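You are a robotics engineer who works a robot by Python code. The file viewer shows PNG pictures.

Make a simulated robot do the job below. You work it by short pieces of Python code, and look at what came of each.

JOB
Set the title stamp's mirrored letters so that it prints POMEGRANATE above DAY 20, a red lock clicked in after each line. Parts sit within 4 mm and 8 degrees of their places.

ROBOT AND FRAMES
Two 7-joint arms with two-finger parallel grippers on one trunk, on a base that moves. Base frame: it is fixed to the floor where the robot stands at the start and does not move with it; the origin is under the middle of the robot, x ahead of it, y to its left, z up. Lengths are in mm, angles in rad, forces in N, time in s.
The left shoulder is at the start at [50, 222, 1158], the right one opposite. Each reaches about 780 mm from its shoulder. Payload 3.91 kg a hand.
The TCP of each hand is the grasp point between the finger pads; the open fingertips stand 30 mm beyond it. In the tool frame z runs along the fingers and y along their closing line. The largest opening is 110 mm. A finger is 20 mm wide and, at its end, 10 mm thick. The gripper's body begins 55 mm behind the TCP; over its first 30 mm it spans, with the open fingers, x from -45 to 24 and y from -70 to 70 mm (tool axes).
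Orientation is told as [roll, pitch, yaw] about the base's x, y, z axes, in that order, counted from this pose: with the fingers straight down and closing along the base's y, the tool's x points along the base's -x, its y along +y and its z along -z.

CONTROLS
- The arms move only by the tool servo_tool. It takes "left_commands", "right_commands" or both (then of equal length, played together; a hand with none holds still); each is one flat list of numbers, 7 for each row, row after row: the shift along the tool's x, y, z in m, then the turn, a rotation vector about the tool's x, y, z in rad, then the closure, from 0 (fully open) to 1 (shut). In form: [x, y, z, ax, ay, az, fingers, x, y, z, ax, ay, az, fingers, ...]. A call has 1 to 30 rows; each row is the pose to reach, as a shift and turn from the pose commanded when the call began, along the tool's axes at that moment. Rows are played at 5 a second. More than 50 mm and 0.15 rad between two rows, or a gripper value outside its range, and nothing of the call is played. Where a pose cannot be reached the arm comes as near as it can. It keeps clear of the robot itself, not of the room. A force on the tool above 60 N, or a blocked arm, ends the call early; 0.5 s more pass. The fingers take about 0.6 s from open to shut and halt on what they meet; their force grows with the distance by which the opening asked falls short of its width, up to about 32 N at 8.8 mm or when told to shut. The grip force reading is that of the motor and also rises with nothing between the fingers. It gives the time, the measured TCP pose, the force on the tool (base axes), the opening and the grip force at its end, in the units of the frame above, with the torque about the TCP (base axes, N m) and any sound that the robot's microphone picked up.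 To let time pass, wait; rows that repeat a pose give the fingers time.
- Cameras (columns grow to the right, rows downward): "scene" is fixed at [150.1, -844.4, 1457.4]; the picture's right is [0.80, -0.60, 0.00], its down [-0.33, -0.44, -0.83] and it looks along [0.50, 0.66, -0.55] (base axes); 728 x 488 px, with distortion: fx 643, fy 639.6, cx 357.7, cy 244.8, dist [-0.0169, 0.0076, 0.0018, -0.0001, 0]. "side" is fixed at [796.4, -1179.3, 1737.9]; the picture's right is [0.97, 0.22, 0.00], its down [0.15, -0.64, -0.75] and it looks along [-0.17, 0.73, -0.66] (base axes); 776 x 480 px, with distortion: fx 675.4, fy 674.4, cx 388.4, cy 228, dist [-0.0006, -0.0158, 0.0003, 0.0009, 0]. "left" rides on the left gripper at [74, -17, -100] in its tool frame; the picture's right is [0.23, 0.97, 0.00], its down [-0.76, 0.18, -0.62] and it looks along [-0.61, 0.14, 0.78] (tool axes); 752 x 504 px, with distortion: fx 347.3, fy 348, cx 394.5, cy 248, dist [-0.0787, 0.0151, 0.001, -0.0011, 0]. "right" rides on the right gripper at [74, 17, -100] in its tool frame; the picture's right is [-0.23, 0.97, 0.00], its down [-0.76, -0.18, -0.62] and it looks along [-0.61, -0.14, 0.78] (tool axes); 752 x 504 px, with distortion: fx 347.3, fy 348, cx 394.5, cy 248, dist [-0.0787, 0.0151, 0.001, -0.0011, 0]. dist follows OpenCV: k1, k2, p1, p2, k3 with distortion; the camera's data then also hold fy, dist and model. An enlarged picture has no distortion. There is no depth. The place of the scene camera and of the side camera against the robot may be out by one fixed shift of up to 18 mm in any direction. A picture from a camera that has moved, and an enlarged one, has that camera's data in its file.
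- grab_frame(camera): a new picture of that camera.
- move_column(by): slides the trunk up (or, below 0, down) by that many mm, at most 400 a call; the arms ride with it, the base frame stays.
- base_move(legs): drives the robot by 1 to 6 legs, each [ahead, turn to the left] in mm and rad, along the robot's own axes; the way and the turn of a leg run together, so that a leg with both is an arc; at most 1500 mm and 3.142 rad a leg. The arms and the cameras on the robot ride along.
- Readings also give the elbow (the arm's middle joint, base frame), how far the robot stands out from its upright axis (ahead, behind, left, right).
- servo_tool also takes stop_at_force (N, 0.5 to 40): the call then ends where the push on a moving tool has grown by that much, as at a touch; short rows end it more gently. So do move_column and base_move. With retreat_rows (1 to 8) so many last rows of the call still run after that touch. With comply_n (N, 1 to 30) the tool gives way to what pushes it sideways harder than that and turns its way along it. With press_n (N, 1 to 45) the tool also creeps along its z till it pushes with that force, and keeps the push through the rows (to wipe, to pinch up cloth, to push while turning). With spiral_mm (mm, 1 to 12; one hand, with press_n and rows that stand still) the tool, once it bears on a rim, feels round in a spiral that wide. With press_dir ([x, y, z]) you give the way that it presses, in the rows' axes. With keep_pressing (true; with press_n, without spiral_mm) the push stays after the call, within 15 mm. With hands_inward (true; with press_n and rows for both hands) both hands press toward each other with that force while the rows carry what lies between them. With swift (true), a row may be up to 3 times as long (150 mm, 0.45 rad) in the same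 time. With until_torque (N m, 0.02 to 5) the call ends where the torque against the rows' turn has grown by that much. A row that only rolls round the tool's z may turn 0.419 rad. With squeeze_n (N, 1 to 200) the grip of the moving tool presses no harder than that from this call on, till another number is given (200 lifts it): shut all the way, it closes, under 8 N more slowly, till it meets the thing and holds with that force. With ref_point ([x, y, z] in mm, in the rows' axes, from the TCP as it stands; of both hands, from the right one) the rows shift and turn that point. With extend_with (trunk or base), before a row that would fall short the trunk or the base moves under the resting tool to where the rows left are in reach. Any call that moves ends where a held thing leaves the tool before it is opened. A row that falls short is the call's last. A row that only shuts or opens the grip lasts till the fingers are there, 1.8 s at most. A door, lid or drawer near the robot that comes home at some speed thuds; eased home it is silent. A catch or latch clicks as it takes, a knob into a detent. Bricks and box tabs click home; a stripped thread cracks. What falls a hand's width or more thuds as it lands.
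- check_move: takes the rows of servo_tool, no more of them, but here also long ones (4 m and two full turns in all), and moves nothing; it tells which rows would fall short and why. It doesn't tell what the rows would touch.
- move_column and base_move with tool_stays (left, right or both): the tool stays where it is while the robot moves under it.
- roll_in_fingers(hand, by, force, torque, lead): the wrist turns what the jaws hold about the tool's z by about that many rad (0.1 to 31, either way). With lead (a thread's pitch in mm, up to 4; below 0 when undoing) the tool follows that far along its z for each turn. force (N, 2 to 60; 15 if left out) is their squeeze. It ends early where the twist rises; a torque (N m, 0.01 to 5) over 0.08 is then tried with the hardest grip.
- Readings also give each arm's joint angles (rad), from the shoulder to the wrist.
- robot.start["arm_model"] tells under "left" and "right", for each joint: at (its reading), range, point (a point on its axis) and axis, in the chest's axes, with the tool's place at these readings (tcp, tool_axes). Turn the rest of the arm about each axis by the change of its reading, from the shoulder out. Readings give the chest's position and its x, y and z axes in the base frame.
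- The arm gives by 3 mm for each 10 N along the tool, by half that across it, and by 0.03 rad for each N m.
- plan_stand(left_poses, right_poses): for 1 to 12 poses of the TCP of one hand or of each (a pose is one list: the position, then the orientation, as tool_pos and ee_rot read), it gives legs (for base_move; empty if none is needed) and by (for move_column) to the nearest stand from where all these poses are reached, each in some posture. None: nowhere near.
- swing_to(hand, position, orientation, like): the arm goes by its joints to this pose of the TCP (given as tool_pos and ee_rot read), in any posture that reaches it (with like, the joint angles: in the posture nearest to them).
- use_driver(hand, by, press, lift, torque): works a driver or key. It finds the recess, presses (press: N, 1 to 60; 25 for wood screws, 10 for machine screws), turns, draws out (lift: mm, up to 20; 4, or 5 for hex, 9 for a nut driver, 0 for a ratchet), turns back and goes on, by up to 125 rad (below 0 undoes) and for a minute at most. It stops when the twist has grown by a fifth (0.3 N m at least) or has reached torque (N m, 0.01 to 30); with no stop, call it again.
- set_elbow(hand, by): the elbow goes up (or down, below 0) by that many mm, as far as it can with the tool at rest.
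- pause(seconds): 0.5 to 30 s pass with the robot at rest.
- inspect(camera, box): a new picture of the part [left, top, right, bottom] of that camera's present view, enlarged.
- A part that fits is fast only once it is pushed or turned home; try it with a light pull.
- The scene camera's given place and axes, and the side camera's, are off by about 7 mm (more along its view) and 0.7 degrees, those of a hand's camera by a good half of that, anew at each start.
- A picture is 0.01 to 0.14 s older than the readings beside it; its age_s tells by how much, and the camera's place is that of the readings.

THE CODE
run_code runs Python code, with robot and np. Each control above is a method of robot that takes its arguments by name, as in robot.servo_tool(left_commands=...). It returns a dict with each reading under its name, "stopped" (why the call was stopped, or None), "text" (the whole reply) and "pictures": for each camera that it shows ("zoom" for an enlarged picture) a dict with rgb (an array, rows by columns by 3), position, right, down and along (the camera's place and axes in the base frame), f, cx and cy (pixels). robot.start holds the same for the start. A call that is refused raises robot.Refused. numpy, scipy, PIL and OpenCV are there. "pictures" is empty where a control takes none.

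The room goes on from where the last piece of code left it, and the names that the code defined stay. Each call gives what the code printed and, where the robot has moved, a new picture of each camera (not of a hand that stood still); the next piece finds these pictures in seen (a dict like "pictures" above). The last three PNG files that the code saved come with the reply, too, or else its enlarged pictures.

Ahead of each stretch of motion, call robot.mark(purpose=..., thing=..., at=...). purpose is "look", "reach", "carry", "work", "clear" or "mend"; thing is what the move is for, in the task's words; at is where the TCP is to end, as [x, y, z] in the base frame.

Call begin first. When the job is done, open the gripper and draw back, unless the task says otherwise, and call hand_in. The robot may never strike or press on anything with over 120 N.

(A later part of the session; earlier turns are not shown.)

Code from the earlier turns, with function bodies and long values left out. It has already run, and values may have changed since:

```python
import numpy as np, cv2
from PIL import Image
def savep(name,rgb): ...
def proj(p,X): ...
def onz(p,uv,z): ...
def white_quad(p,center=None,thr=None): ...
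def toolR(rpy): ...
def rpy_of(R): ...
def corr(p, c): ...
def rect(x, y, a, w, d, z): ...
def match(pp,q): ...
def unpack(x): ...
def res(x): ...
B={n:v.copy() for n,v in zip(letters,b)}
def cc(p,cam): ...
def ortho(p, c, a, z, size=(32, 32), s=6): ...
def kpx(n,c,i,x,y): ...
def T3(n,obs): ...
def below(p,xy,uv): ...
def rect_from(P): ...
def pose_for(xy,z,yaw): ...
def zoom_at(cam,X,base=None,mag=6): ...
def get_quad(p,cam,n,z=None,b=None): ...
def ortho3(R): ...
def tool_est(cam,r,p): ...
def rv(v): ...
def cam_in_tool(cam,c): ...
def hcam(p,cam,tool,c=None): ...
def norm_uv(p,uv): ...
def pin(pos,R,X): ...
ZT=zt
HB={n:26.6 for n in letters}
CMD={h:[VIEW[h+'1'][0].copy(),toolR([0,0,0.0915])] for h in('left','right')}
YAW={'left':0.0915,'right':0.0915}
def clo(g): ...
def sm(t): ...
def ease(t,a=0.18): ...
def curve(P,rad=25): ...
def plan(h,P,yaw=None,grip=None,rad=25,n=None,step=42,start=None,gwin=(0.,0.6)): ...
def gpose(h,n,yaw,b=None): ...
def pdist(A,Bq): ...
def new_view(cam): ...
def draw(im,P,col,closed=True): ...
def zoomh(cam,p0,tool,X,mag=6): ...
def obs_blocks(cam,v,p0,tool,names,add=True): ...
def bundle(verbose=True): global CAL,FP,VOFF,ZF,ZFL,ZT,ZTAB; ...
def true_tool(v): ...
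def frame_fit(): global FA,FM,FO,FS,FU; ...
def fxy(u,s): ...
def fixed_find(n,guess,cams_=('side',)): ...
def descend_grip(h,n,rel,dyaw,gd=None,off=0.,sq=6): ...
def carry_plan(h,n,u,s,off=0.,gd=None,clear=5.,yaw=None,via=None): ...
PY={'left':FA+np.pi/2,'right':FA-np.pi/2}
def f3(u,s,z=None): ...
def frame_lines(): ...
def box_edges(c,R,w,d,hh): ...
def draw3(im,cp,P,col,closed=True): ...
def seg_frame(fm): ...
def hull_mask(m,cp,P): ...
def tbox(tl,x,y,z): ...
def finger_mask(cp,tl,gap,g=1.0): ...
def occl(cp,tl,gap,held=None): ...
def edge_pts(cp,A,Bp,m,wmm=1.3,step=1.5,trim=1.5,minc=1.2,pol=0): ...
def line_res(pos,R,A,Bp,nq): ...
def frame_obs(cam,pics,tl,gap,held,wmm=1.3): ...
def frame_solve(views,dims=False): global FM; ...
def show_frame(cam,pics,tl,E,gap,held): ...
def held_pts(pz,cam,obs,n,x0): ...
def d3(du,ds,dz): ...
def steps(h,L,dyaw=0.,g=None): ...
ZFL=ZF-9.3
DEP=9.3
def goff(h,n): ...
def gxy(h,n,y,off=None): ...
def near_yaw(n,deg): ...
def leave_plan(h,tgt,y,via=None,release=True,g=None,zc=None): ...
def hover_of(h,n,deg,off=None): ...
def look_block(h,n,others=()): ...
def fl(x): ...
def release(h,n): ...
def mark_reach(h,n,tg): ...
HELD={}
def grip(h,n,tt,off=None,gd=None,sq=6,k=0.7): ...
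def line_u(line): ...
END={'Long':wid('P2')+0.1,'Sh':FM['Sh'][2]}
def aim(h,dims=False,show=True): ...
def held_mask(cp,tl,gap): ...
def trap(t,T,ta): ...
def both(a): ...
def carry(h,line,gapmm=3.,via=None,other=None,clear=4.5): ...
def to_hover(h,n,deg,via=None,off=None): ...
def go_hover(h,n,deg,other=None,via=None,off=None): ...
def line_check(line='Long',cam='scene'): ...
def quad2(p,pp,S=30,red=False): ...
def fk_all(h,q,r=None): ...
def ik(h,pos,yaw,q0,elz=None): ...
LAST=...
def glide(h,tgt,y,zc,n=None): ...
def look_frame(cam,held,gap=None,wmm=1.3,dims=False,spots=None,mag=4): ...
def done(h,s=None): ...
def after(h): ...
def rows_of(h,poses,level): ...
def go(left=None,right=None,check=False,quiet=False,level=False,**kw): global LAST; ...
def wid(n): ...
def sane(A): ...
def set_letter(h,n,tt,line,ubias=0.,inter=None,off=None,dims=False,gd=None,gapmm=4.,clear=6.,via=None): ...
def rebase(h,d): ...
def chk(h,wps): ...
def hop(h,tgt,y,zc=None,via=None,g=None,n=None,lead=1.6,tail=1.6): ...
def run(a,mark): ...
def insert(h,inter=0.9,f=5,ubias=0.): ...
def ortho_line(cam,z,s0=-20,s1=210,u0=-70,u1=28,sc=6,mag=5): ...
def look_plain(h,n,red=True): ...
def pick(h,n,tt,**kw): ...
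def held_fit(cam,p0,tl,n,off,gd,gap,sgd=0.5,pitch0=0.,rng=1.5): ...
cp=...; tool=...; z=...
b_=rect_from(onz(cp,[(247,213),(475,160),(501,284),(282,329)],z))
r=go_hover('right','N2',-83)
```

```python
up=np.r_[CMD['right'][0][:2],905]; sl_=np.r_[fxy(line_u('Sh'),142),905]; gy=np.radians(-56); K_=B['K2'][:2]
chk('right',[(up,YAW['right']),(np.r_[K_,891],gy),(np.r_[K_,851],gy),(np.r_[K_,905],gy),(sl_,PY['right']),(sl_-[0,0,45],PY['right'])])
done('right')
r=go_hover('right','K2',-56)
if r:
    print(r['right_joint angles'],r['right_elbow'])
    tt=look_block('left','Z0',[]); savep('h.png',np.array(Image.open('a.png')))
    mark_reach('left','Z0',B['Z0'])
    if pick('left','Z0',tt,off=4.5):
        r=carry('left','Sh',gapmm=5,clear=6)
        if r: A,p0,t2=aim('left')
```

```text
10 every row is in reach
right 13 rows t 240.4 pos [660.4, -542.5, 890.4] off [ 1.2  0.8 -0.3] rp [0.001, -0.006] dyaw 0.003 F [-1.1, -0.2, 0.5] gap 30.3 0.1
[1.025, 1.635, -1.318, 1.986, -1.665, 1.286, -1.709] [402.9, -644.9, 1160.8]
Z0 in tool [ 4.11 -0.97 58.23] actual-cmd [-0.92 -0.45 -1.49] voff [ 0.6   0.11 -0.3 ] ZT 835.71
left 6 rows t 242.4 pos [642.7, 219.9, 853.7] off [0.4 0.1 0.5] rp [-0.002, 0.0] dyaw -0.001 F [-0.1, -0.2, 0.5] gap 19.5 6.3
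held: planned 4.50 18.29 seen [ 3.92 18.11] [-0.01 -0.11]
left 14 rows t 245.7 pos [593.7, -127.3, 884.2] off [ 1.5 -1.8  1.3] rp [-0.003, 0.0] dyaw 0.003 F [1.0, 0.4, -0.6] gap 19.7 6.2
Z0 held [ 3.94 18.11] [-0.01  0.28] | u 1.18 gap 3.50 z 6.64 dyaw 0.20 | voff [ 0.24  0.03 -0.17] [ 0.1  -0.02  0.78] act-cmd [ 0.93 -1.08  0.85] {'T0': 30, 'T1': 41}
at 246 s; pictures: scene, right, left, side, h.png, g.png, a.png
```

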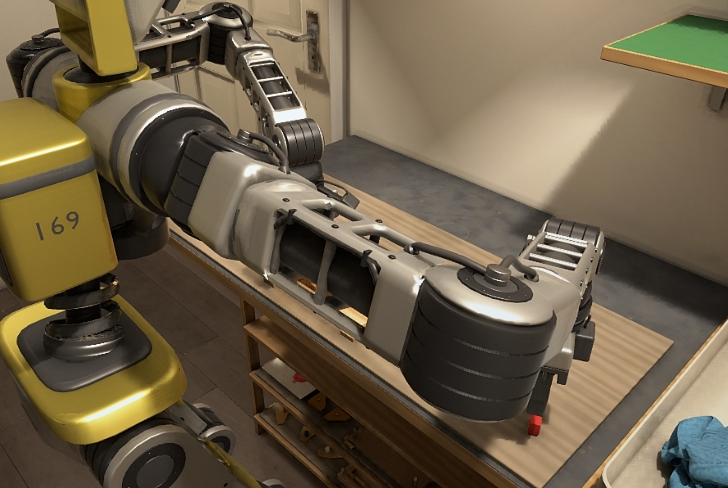

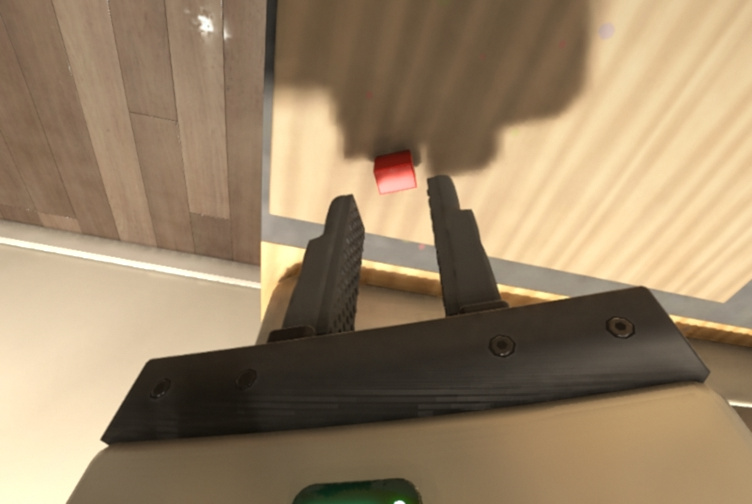

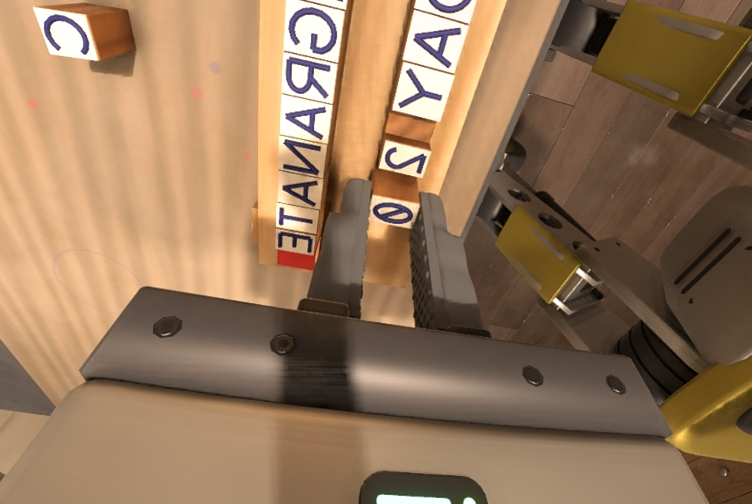

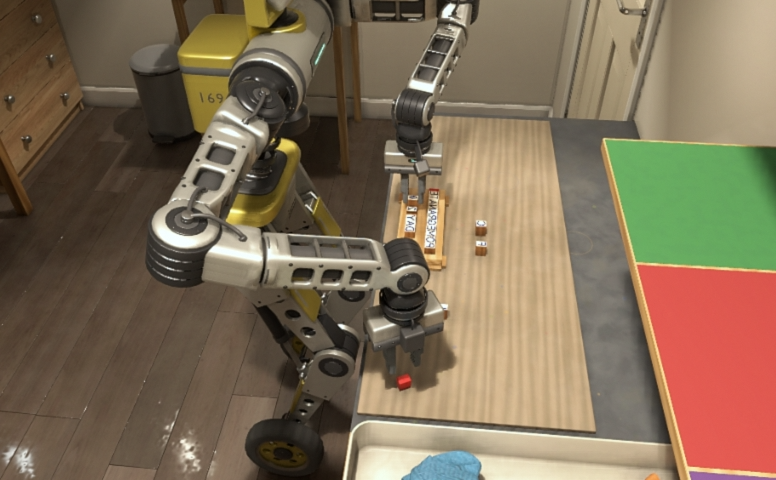

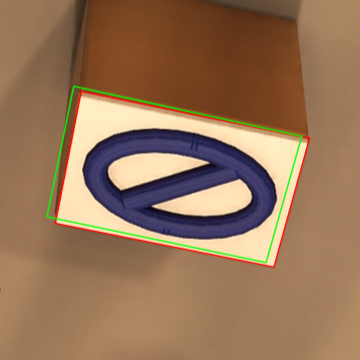

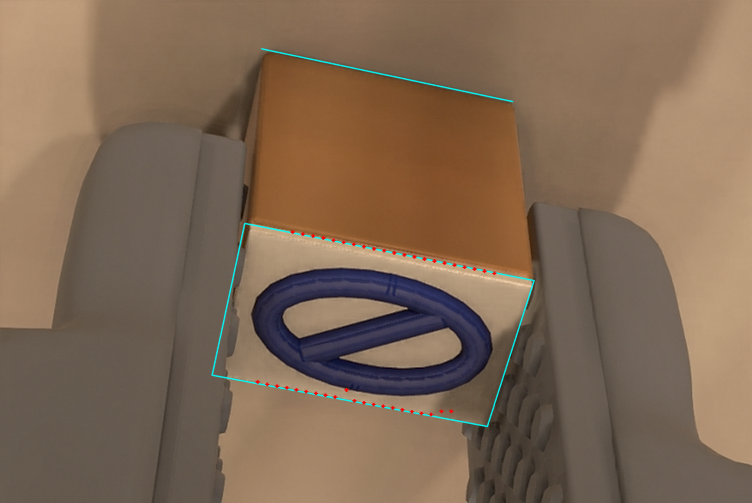

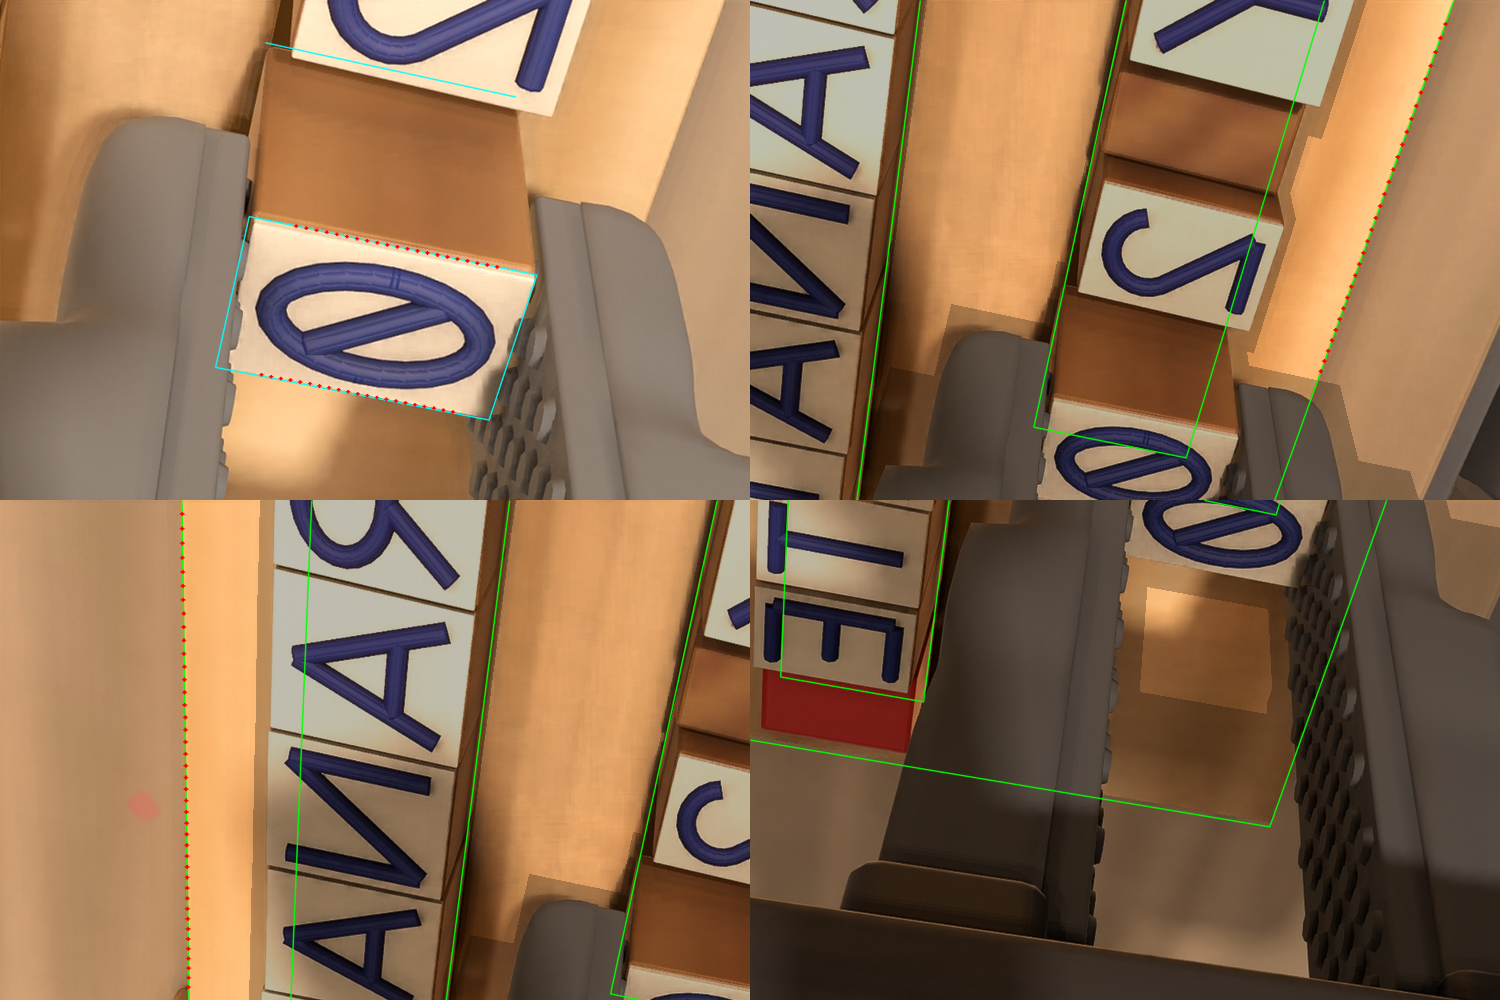

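```python
r=insert('left',inter=1.1,ubias=-0.1); s,z=after('left')
```

```text
left 11 rows t 248.0 pos [592.5, -129.8, 865.6] off [ 0.7  0.4 -1.6] rp [-0.005, 0.0] dyaw 0.007 F [1.1, 0.4, 0.7] gap 19.7 6.4
after: held [ 3.77 18.19] top u -0.36 gap 0.57  foot z -9.98 mean F [1.16, 0.54, 0.42]
at 248 s; pictures: scene, left, side, b.png
```

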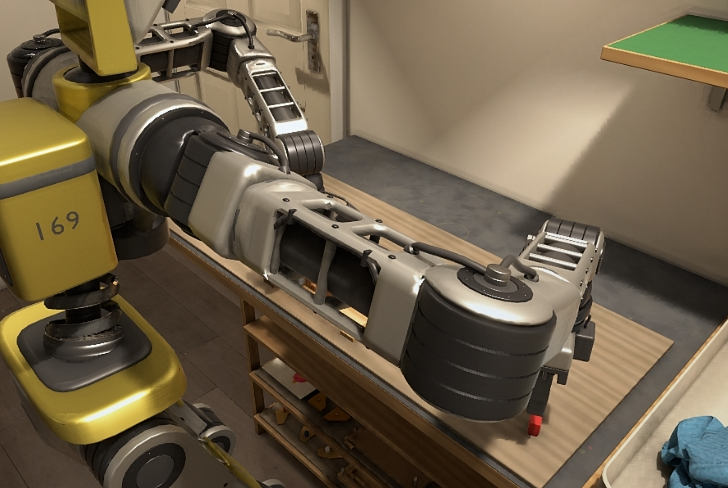

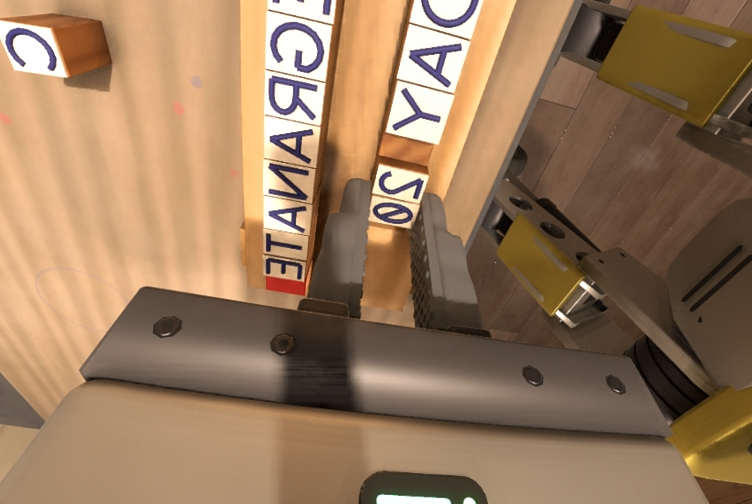

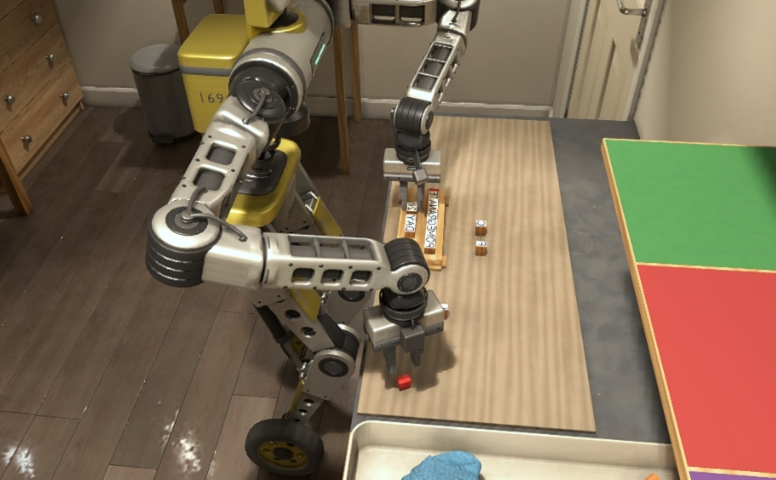

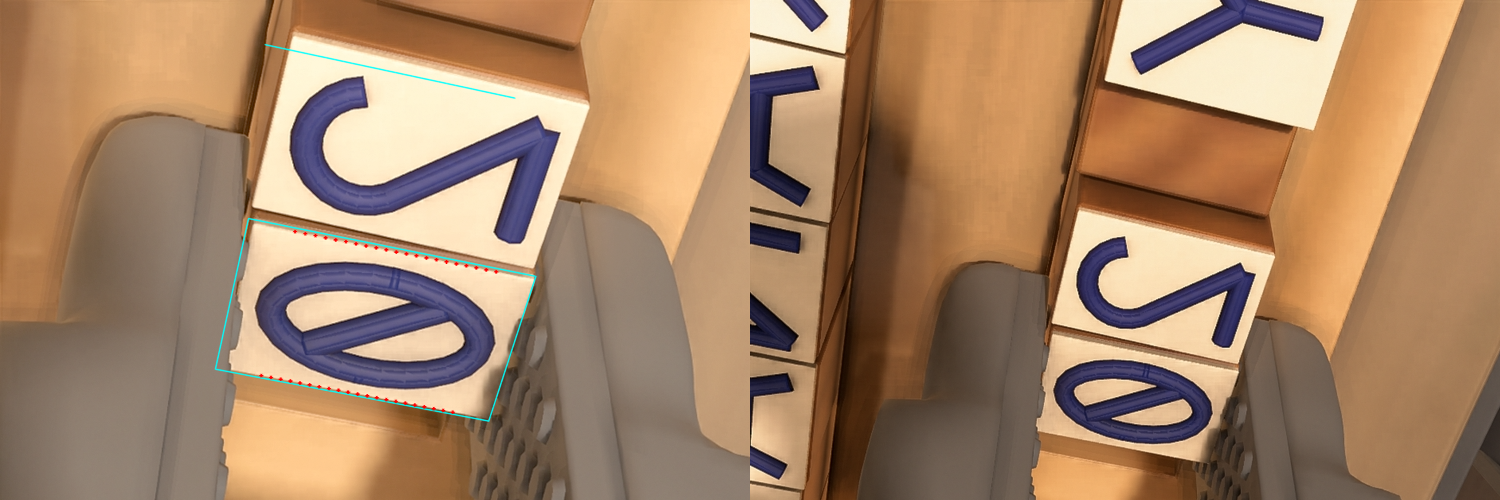

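```python
L=[(0.3,-0.5,0.2),(0.3,-1.0,0.2),(0.3,-1.0,0.2),(0.3,-1.0,0.2),(0.3,-1.0,0.2)]
r=go(left=steps('left',L),stop_at_force=4); s,z=after('left')
```

```text
left 5 rows t 249.2 pos [592.3, -131.3, 866.1] off [ 0.  -0.1 -1.3] rp [-0.005, 0.0] dyaw 0.006 F [0.9, 1.5, 0.7] gap 19.7 6.1
after: held [ 3.97 18.01] top u -0.33 gap -0.28  foot z -9.82 mean F [0.6, 0.62, 0.21]
at 249 s; pictures: scene, side, b.png
```

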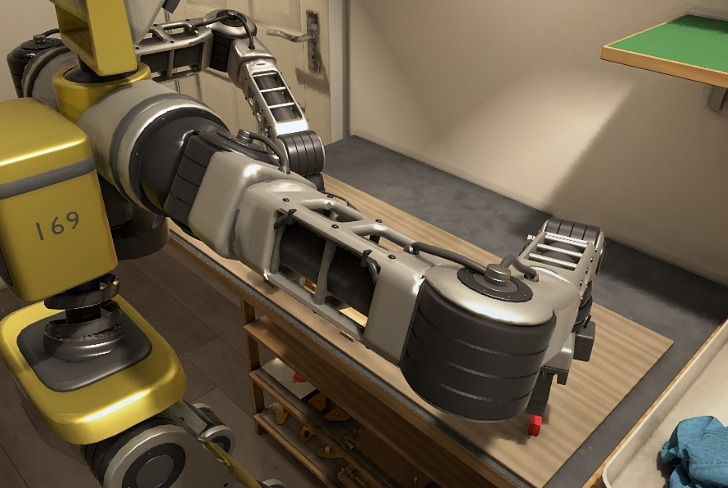

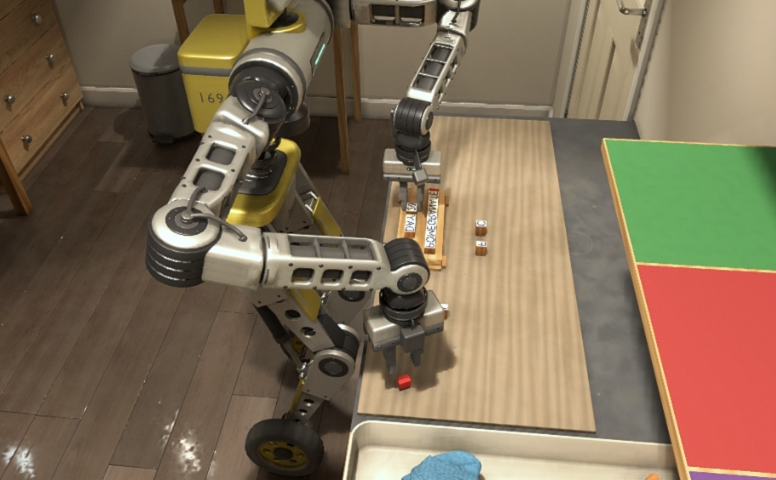

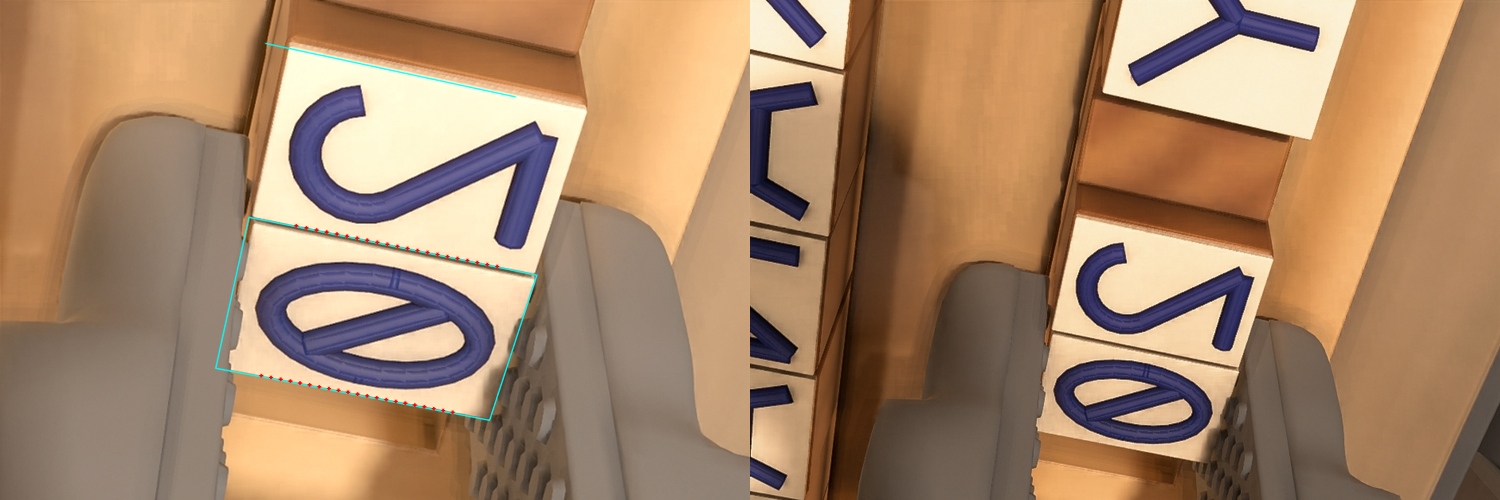

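```python
done('left')
home=np.array([590.,150.,985.])
r=run({'left':lambda k:hop('left',home,YAW['left'],n=k,tail=0.,zc=ZT+72,g=clo(60))},lambda:robot.mark(purpose='clear',thing='digit 0',at=fl(home)))
im,X=ortho_line('side',ZFL+26.6); savep('a.png',im); print(END)
tt,bK,p,q=look_plain('right','K2')
```

```text
left 10 rows t 252.2 pos [586.9, 149.7, 985.3] off [-3.1 -0.3  0.3] rp [-0.003, 0.004] dyaw 0.004 F [-0.2, -0.6, -0.9] gap 59.6 0.1
{'Long': np.float64(187.7), 'Sh': np.float64(130.861986750258)}
K2 seen [ 661.36 -545.67] -146.1502964826783 [14.29 19.87] model [ 661.26 -546.33] 33.96934796931828 [14.01 19.8 ] act-cmd [0.41 0.19 0.04]
at 252 s; pictures: scene, left, side, a.png, h.png
```

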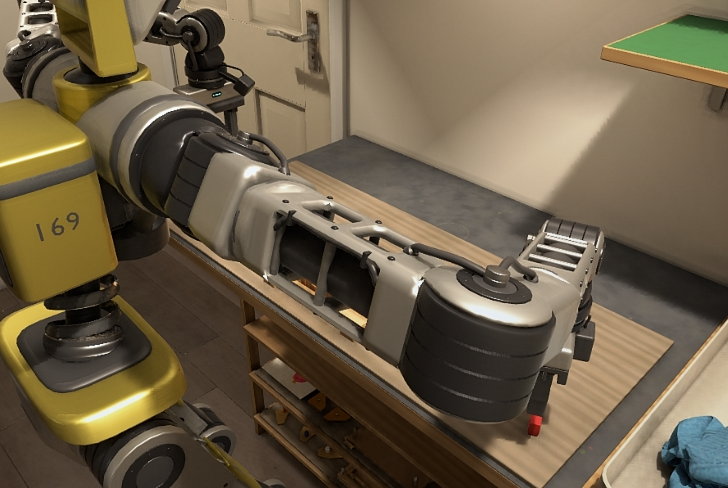

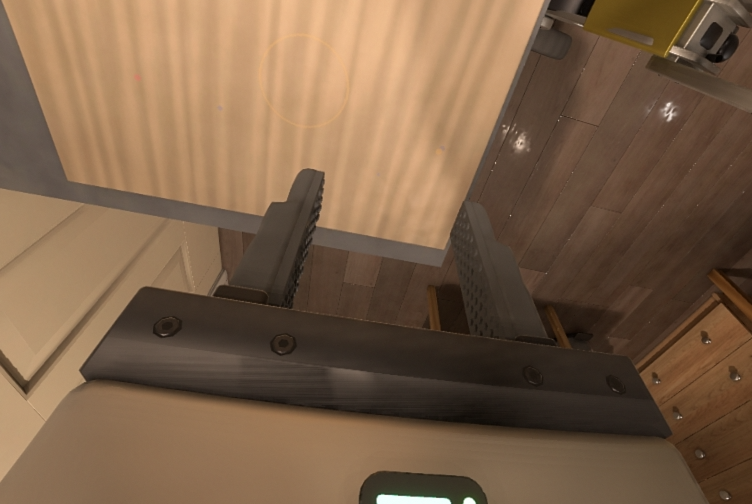

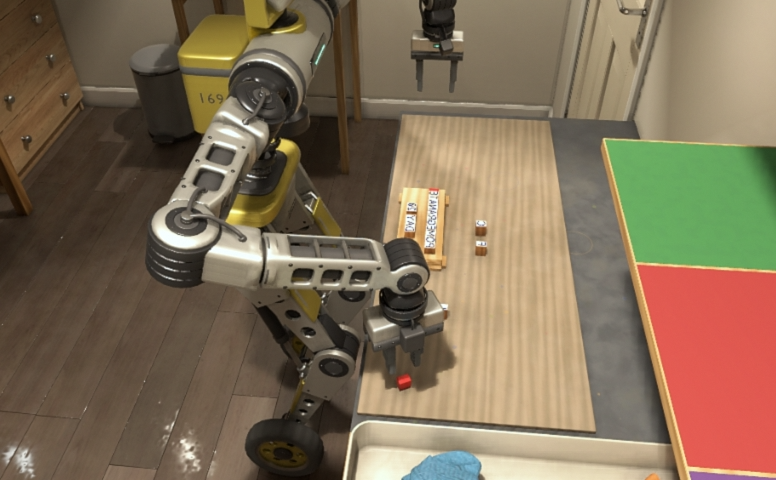

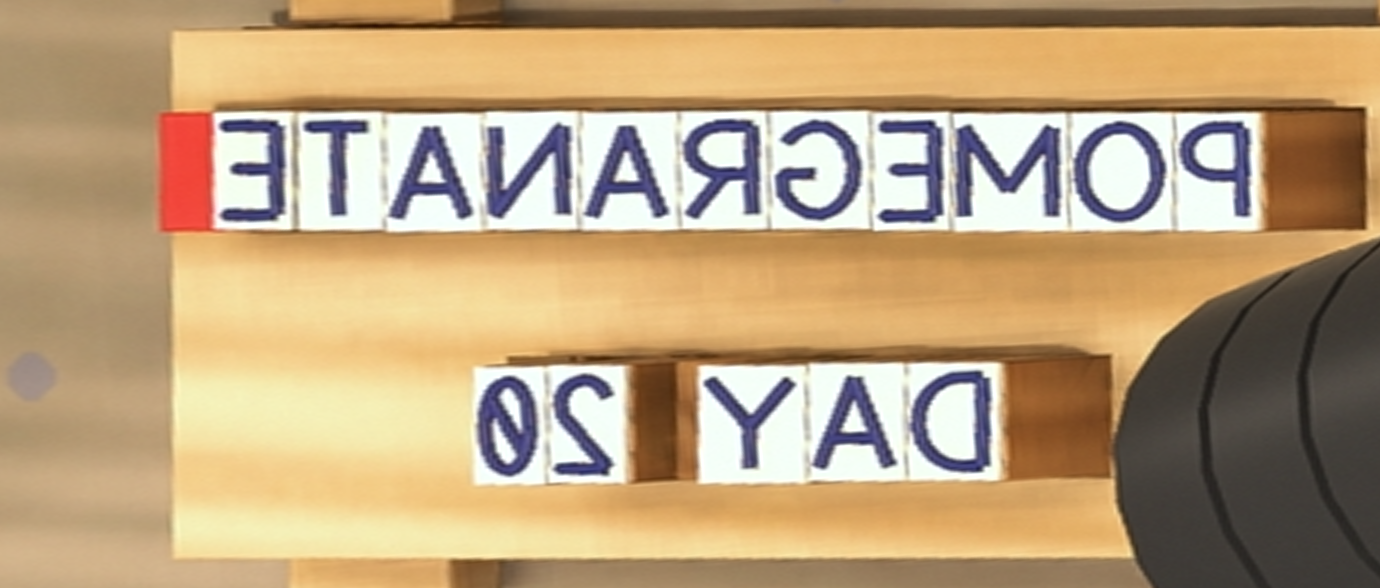

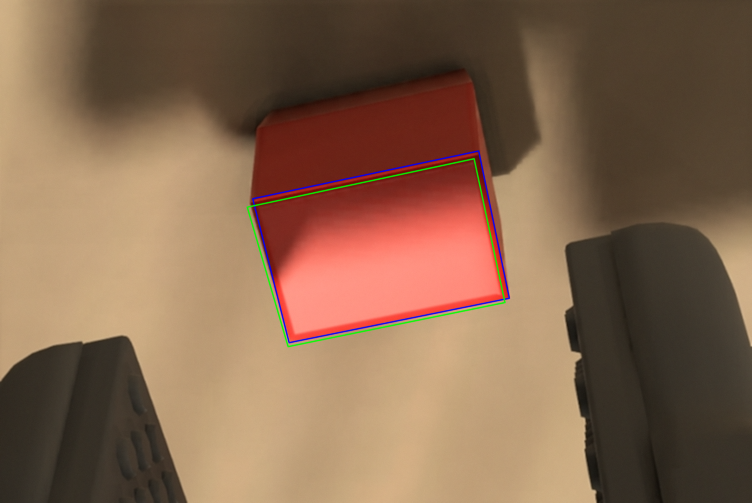

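```python
B['K2']=np.array([*bK[:2],B['K2'][2],14.0,20.0]); END['Sh']=131.05
mark_reach('right','K2',B['K2'])
if pick('right','K2',tt,off=-4.3,gd=20.8,k=1.0):
    print(LAST['right_joint angles'])
    if HELD['right']['off']<-2.9:
        r=carry('right','Sh',gapmm=4.,clear=6.)
        if r: A,p0,t2=aim('right'); print(r['right_joint angles'])
```

```text
right 6 rows t 254.5 pos [659.4, -542.0, 851.3] off [ 0.8  0.3 -0.2] rp [0.002, -0.006] dyaw 0.002 F [-0.2, 0.4, 0.1] gap 19.7 3.6
held: planned -4.30 20.36 seen [-3.21 19.63] [2.22 0.08]
[0.955, 1.588, -1.375, 1.939, -1.728, 1.175, -1.691]
right 15 rows t 257.9 pos [591.1, -114.3, 880.1] off [ 0.4 -0.7  0.1] rp [0.009, -0.002] dyaw 0.002 F [-0.1, 0.1, -0.2] gap 19.7 3.8
K2 held [-3.55 20.02] [ 0.11 -0.26] | u 1.05 gap 4.91 z 5.17 dyaw -0.02 | voff [ 0.48  1.51 -0.14] [-0.12 -0.34 -3.12] act-cmd [ 0.49  1.4  -0.82] {'T0': 29, 'T1': 41, 'T3': 50}
[1.173, 0.305, -1.532, 2.075, -1.951, 1.681, 0.129]
at 258 s; pictures: scene, right, side, g.png, a.png
```

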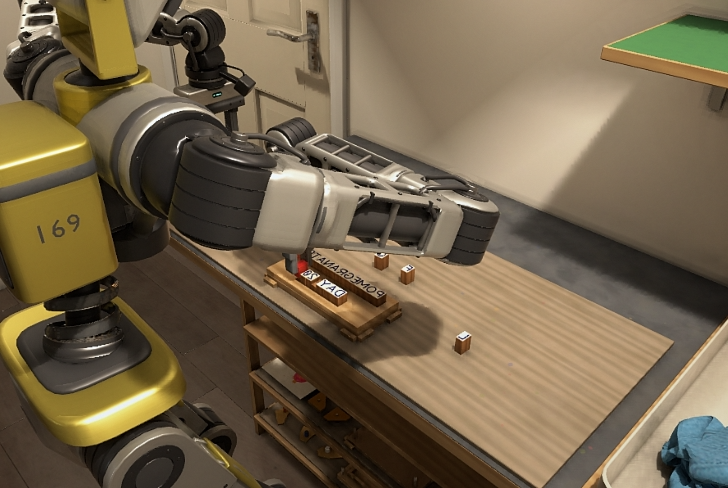

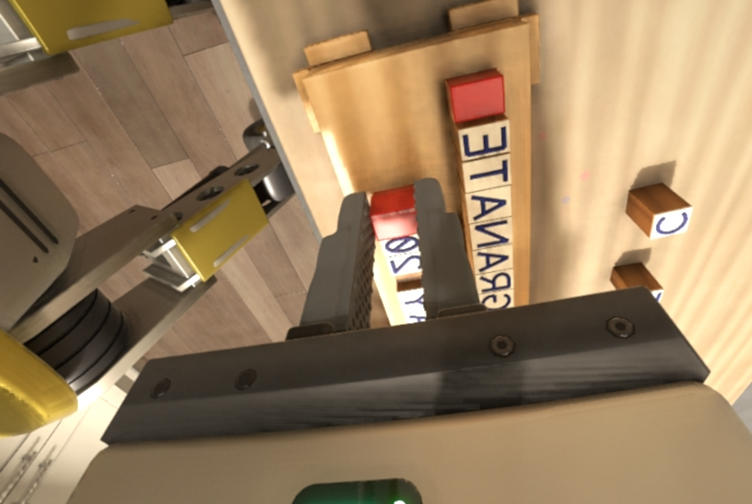

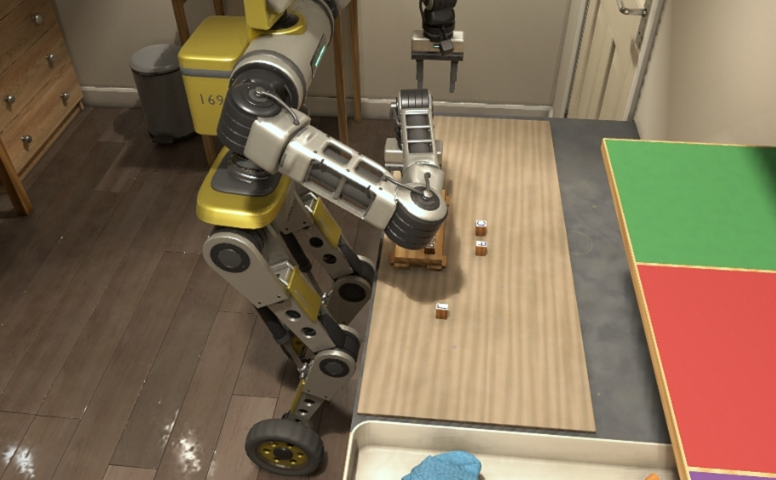

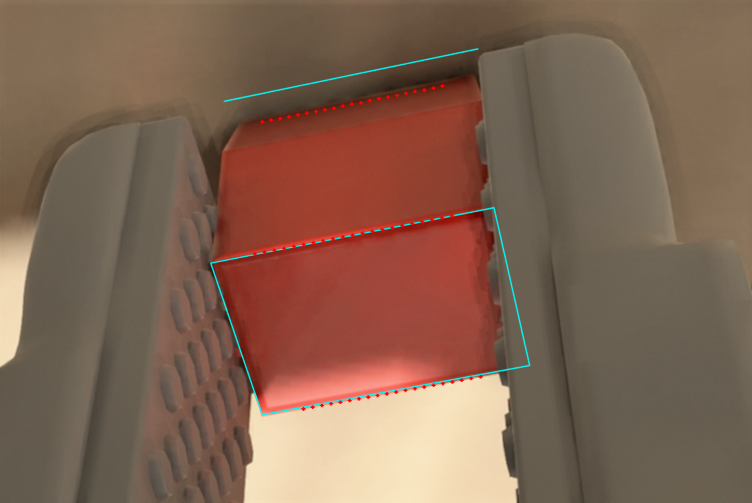

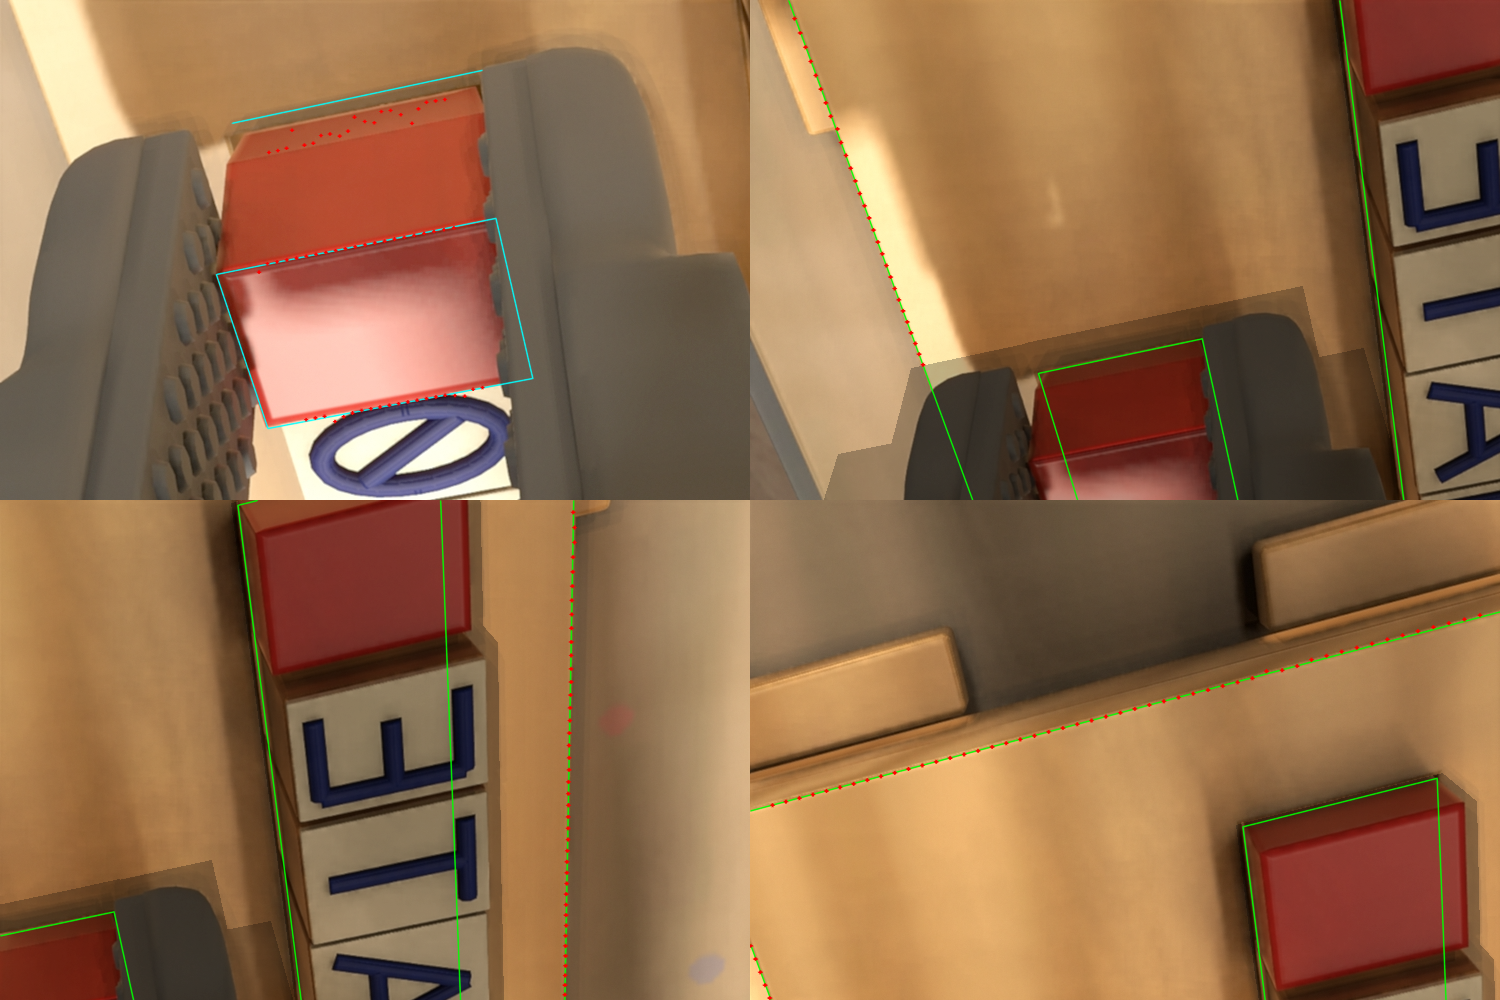

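```python
h='right'; A=HELD[h]['aim']; du=-0.75*A['u']; z0=A['z']; ds=-(A['gap']+0.1)
robot.mark(purpose='carry',thing='red lock',at=fl(CMD[h][0]+d3(du,ds,-z0-DEP)))
L=[(du,ds*.55,-z0+3),(du,ds,-z0+1.3),(du,ds,-z0),(du,ds,-z0-1.5),(du,ds,-z0-3),(du,ds,-z0-4.5),(du,ds,-z0-6),(du,ds,-z0-7.2),(du,ds,-z0-8.4),(du,ds,-z0-9.4),(du,ds,-z0-9.4),(du,ds,-z0-9.4)]
r=go(right=steps(h,L,-A['dyaw']*.7),stop_at_force=5); s,z=after(h)
```

```text
right 12 rows t 260.5 pos [591.6, -118.2, 865.0] off [ 1.   0.5 -0.5] rp [0.007, 0.0] dyaw 0.005 F [-0.5, 3.4, 1.1] gap 19.7 4.0
STOP  ['heard: snap']
after: held [-3.05 20.27] top u 0.05 gap -1.68  foot z -9.65 mean F [-0.9, 2.53, 2.38]
at 261 s; pictures: scene, right, side, b.png
```

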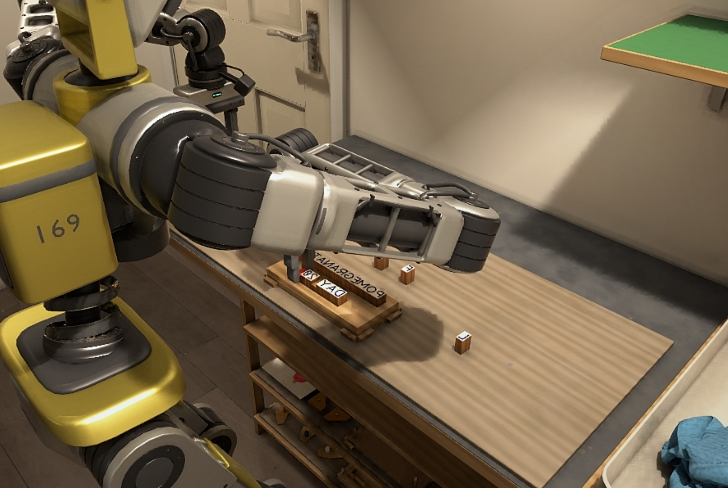

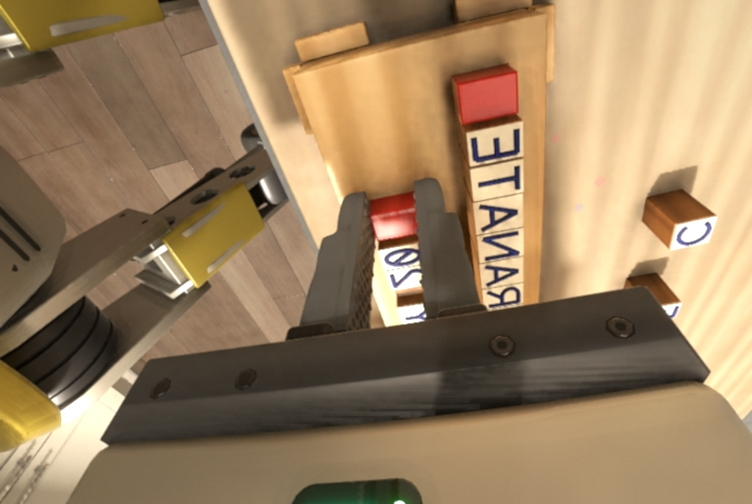

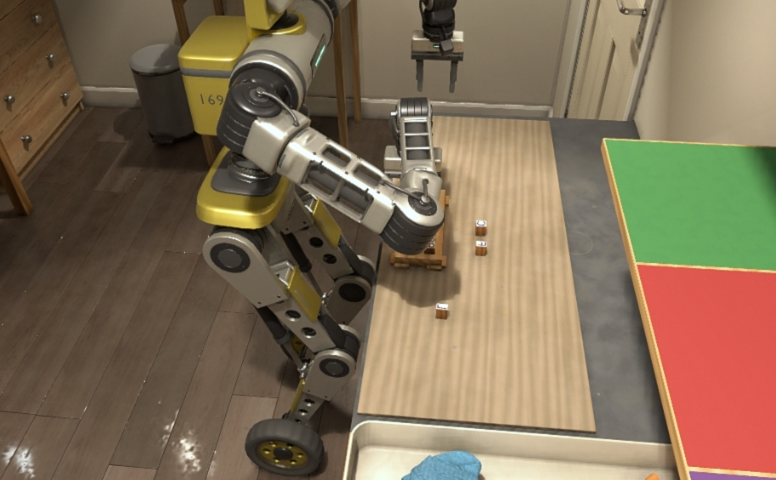

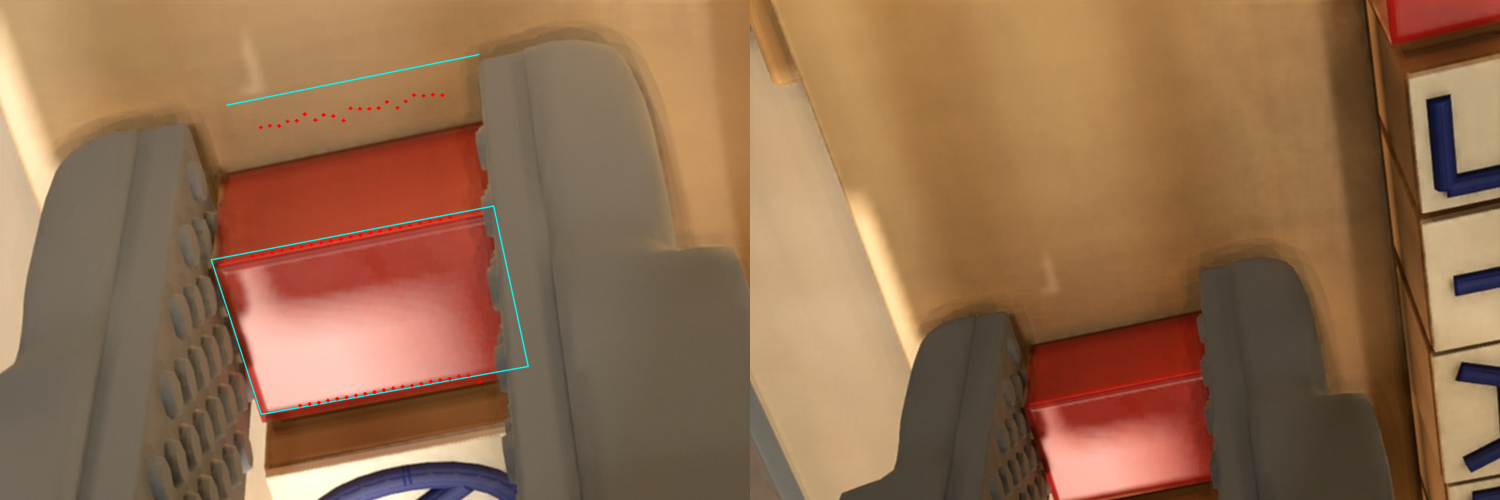

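```python
robot.mark(purpose='work',thing='red lock',at=fl(CMD[h][0]-[0,0,0.5]))
L=[(0,0.3,-0.7),(0,0.4,-1.4),(0,0.4,-1.9)]; L+=[L[-1]]*2
r=go(right=steps(h,L),stop_at_force=12,squeeze_n=12); print(r.get('right_mean force')); s,z=after(h)
Fz=r['right_mean force'][2]; upz=Fz*0.40+1.1
L=[(0,0,upz*.5),(0,0,upz*.8),(0,0,upz)]; L+=[L[-1]]*3
r=go(right=steps(h,L)); print(upz,r['right_mean force']); s,z=after(h)
```

```text
right 5 rows t 262.0 pos [591.7, -118.4, 864.9] off [ 1.2 -0.1  1.3] rp [0.005, 0.004] dyaw 0.003 F [-0.4, 3.5, 4.8] gap 19.3 9.6
[-0.71, 3.07, 5.01]
after: held [-2.99 20.27] top u 0.03 gap -1.65  foot z -9.76 mean F [-0.71, 3.07, 5.01]
right 6 rows t 263.8 pos [592.4, -118.1, 866.5] off [ 1.9  0.2 -0.2] rp [0.003, 0.002] dyaw 0.003 F [0.0, 1.1, 2.2] gap 19.3 9.8
STOP  ['heard: pop']
3.104 [-0.75, 0.86, 0.92]
after: held [-2.99 20.23] top u 0.35 gap 0.66  foot z -8.59 mean F [-0.75, 0.86, 0.92]
at 264 s; pictures: scene, side, b.png
```

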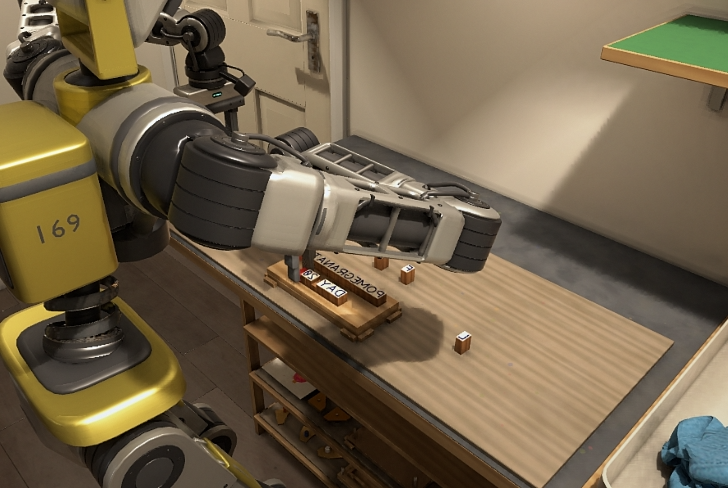

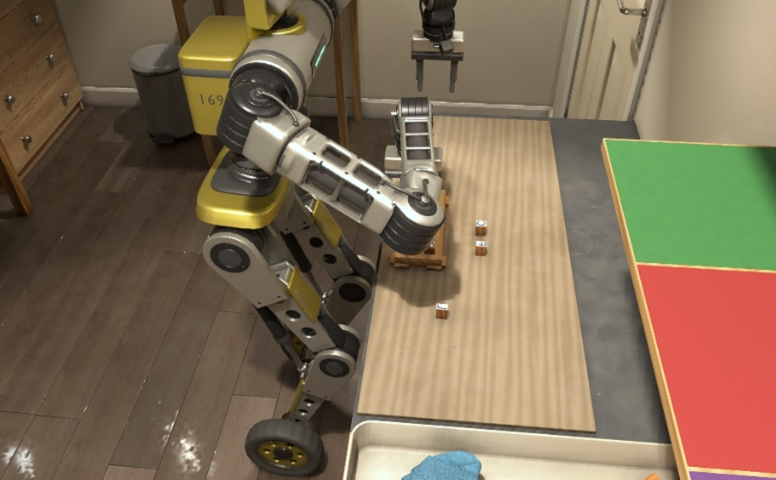

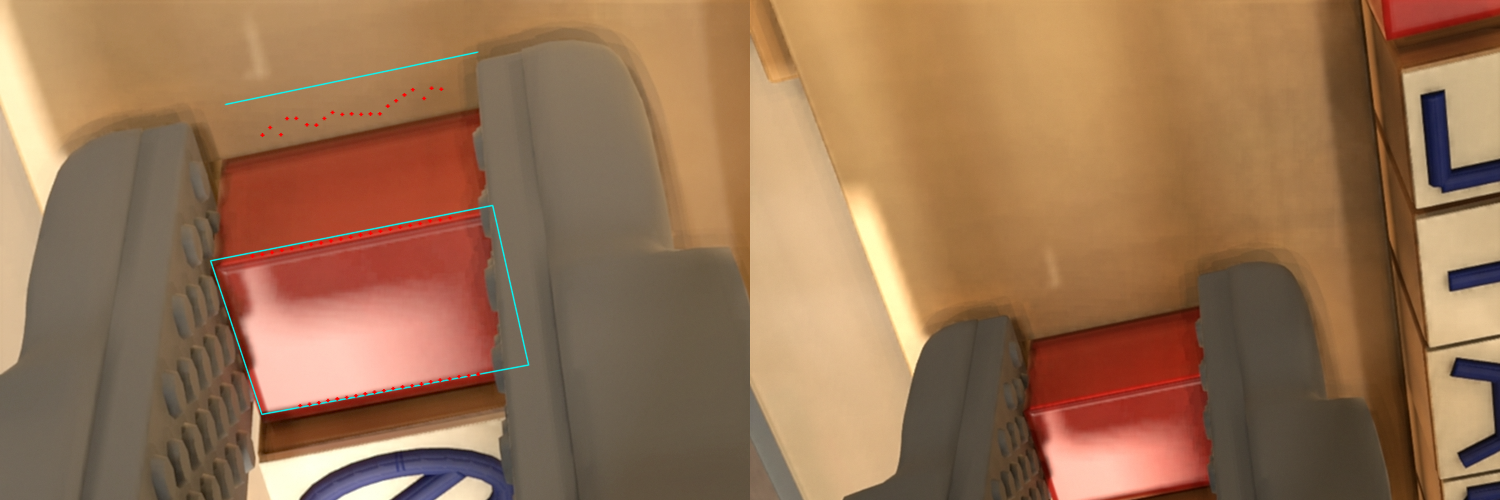

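```python
robot.mark(purpose='mend',thing='red lock',at=fl(CMD[h][0]+d3(-0.2,0.7,-1.5)))
du,ds=-0.2,0.7
L=[(du*.5,ds*.5,2.5),(du,ds,7),(du,ds,11),(du,ds,11.5),(du,ds,9.5),(du,ds,7.5),(du,ds,5.5),(du,ds,3.5),(du,ds,1.8),(du,ds,0.4),(du,ds,-0.8),(du,ds,-1.8),(du,ds,-2.7),(du,ds,-3.5)]; L+=[L[-1]]*2
r=go(right=steps(h,L),stop_at_force=11); print(r.get('right_mean force')); s,z=after(h)
```

```text
right 16 rows t 267.5 pos [590.9, -117.0, 865.7] off [0.7 0.6 2.5] rp [0.007, 0.002] dyaw 0.006 F [1.0, 1.2, 5.0] gap 19.3 9.1
STOP  ['heard: snap']
[1.28, 1.22, 5.5]
after: held [-3.02 20.27] top u -0.08 gap 1.18  foot z -9.73 mean F [1.28, 1.22, 5.5]
at 268 s; pictures: scene, side, b.png
```

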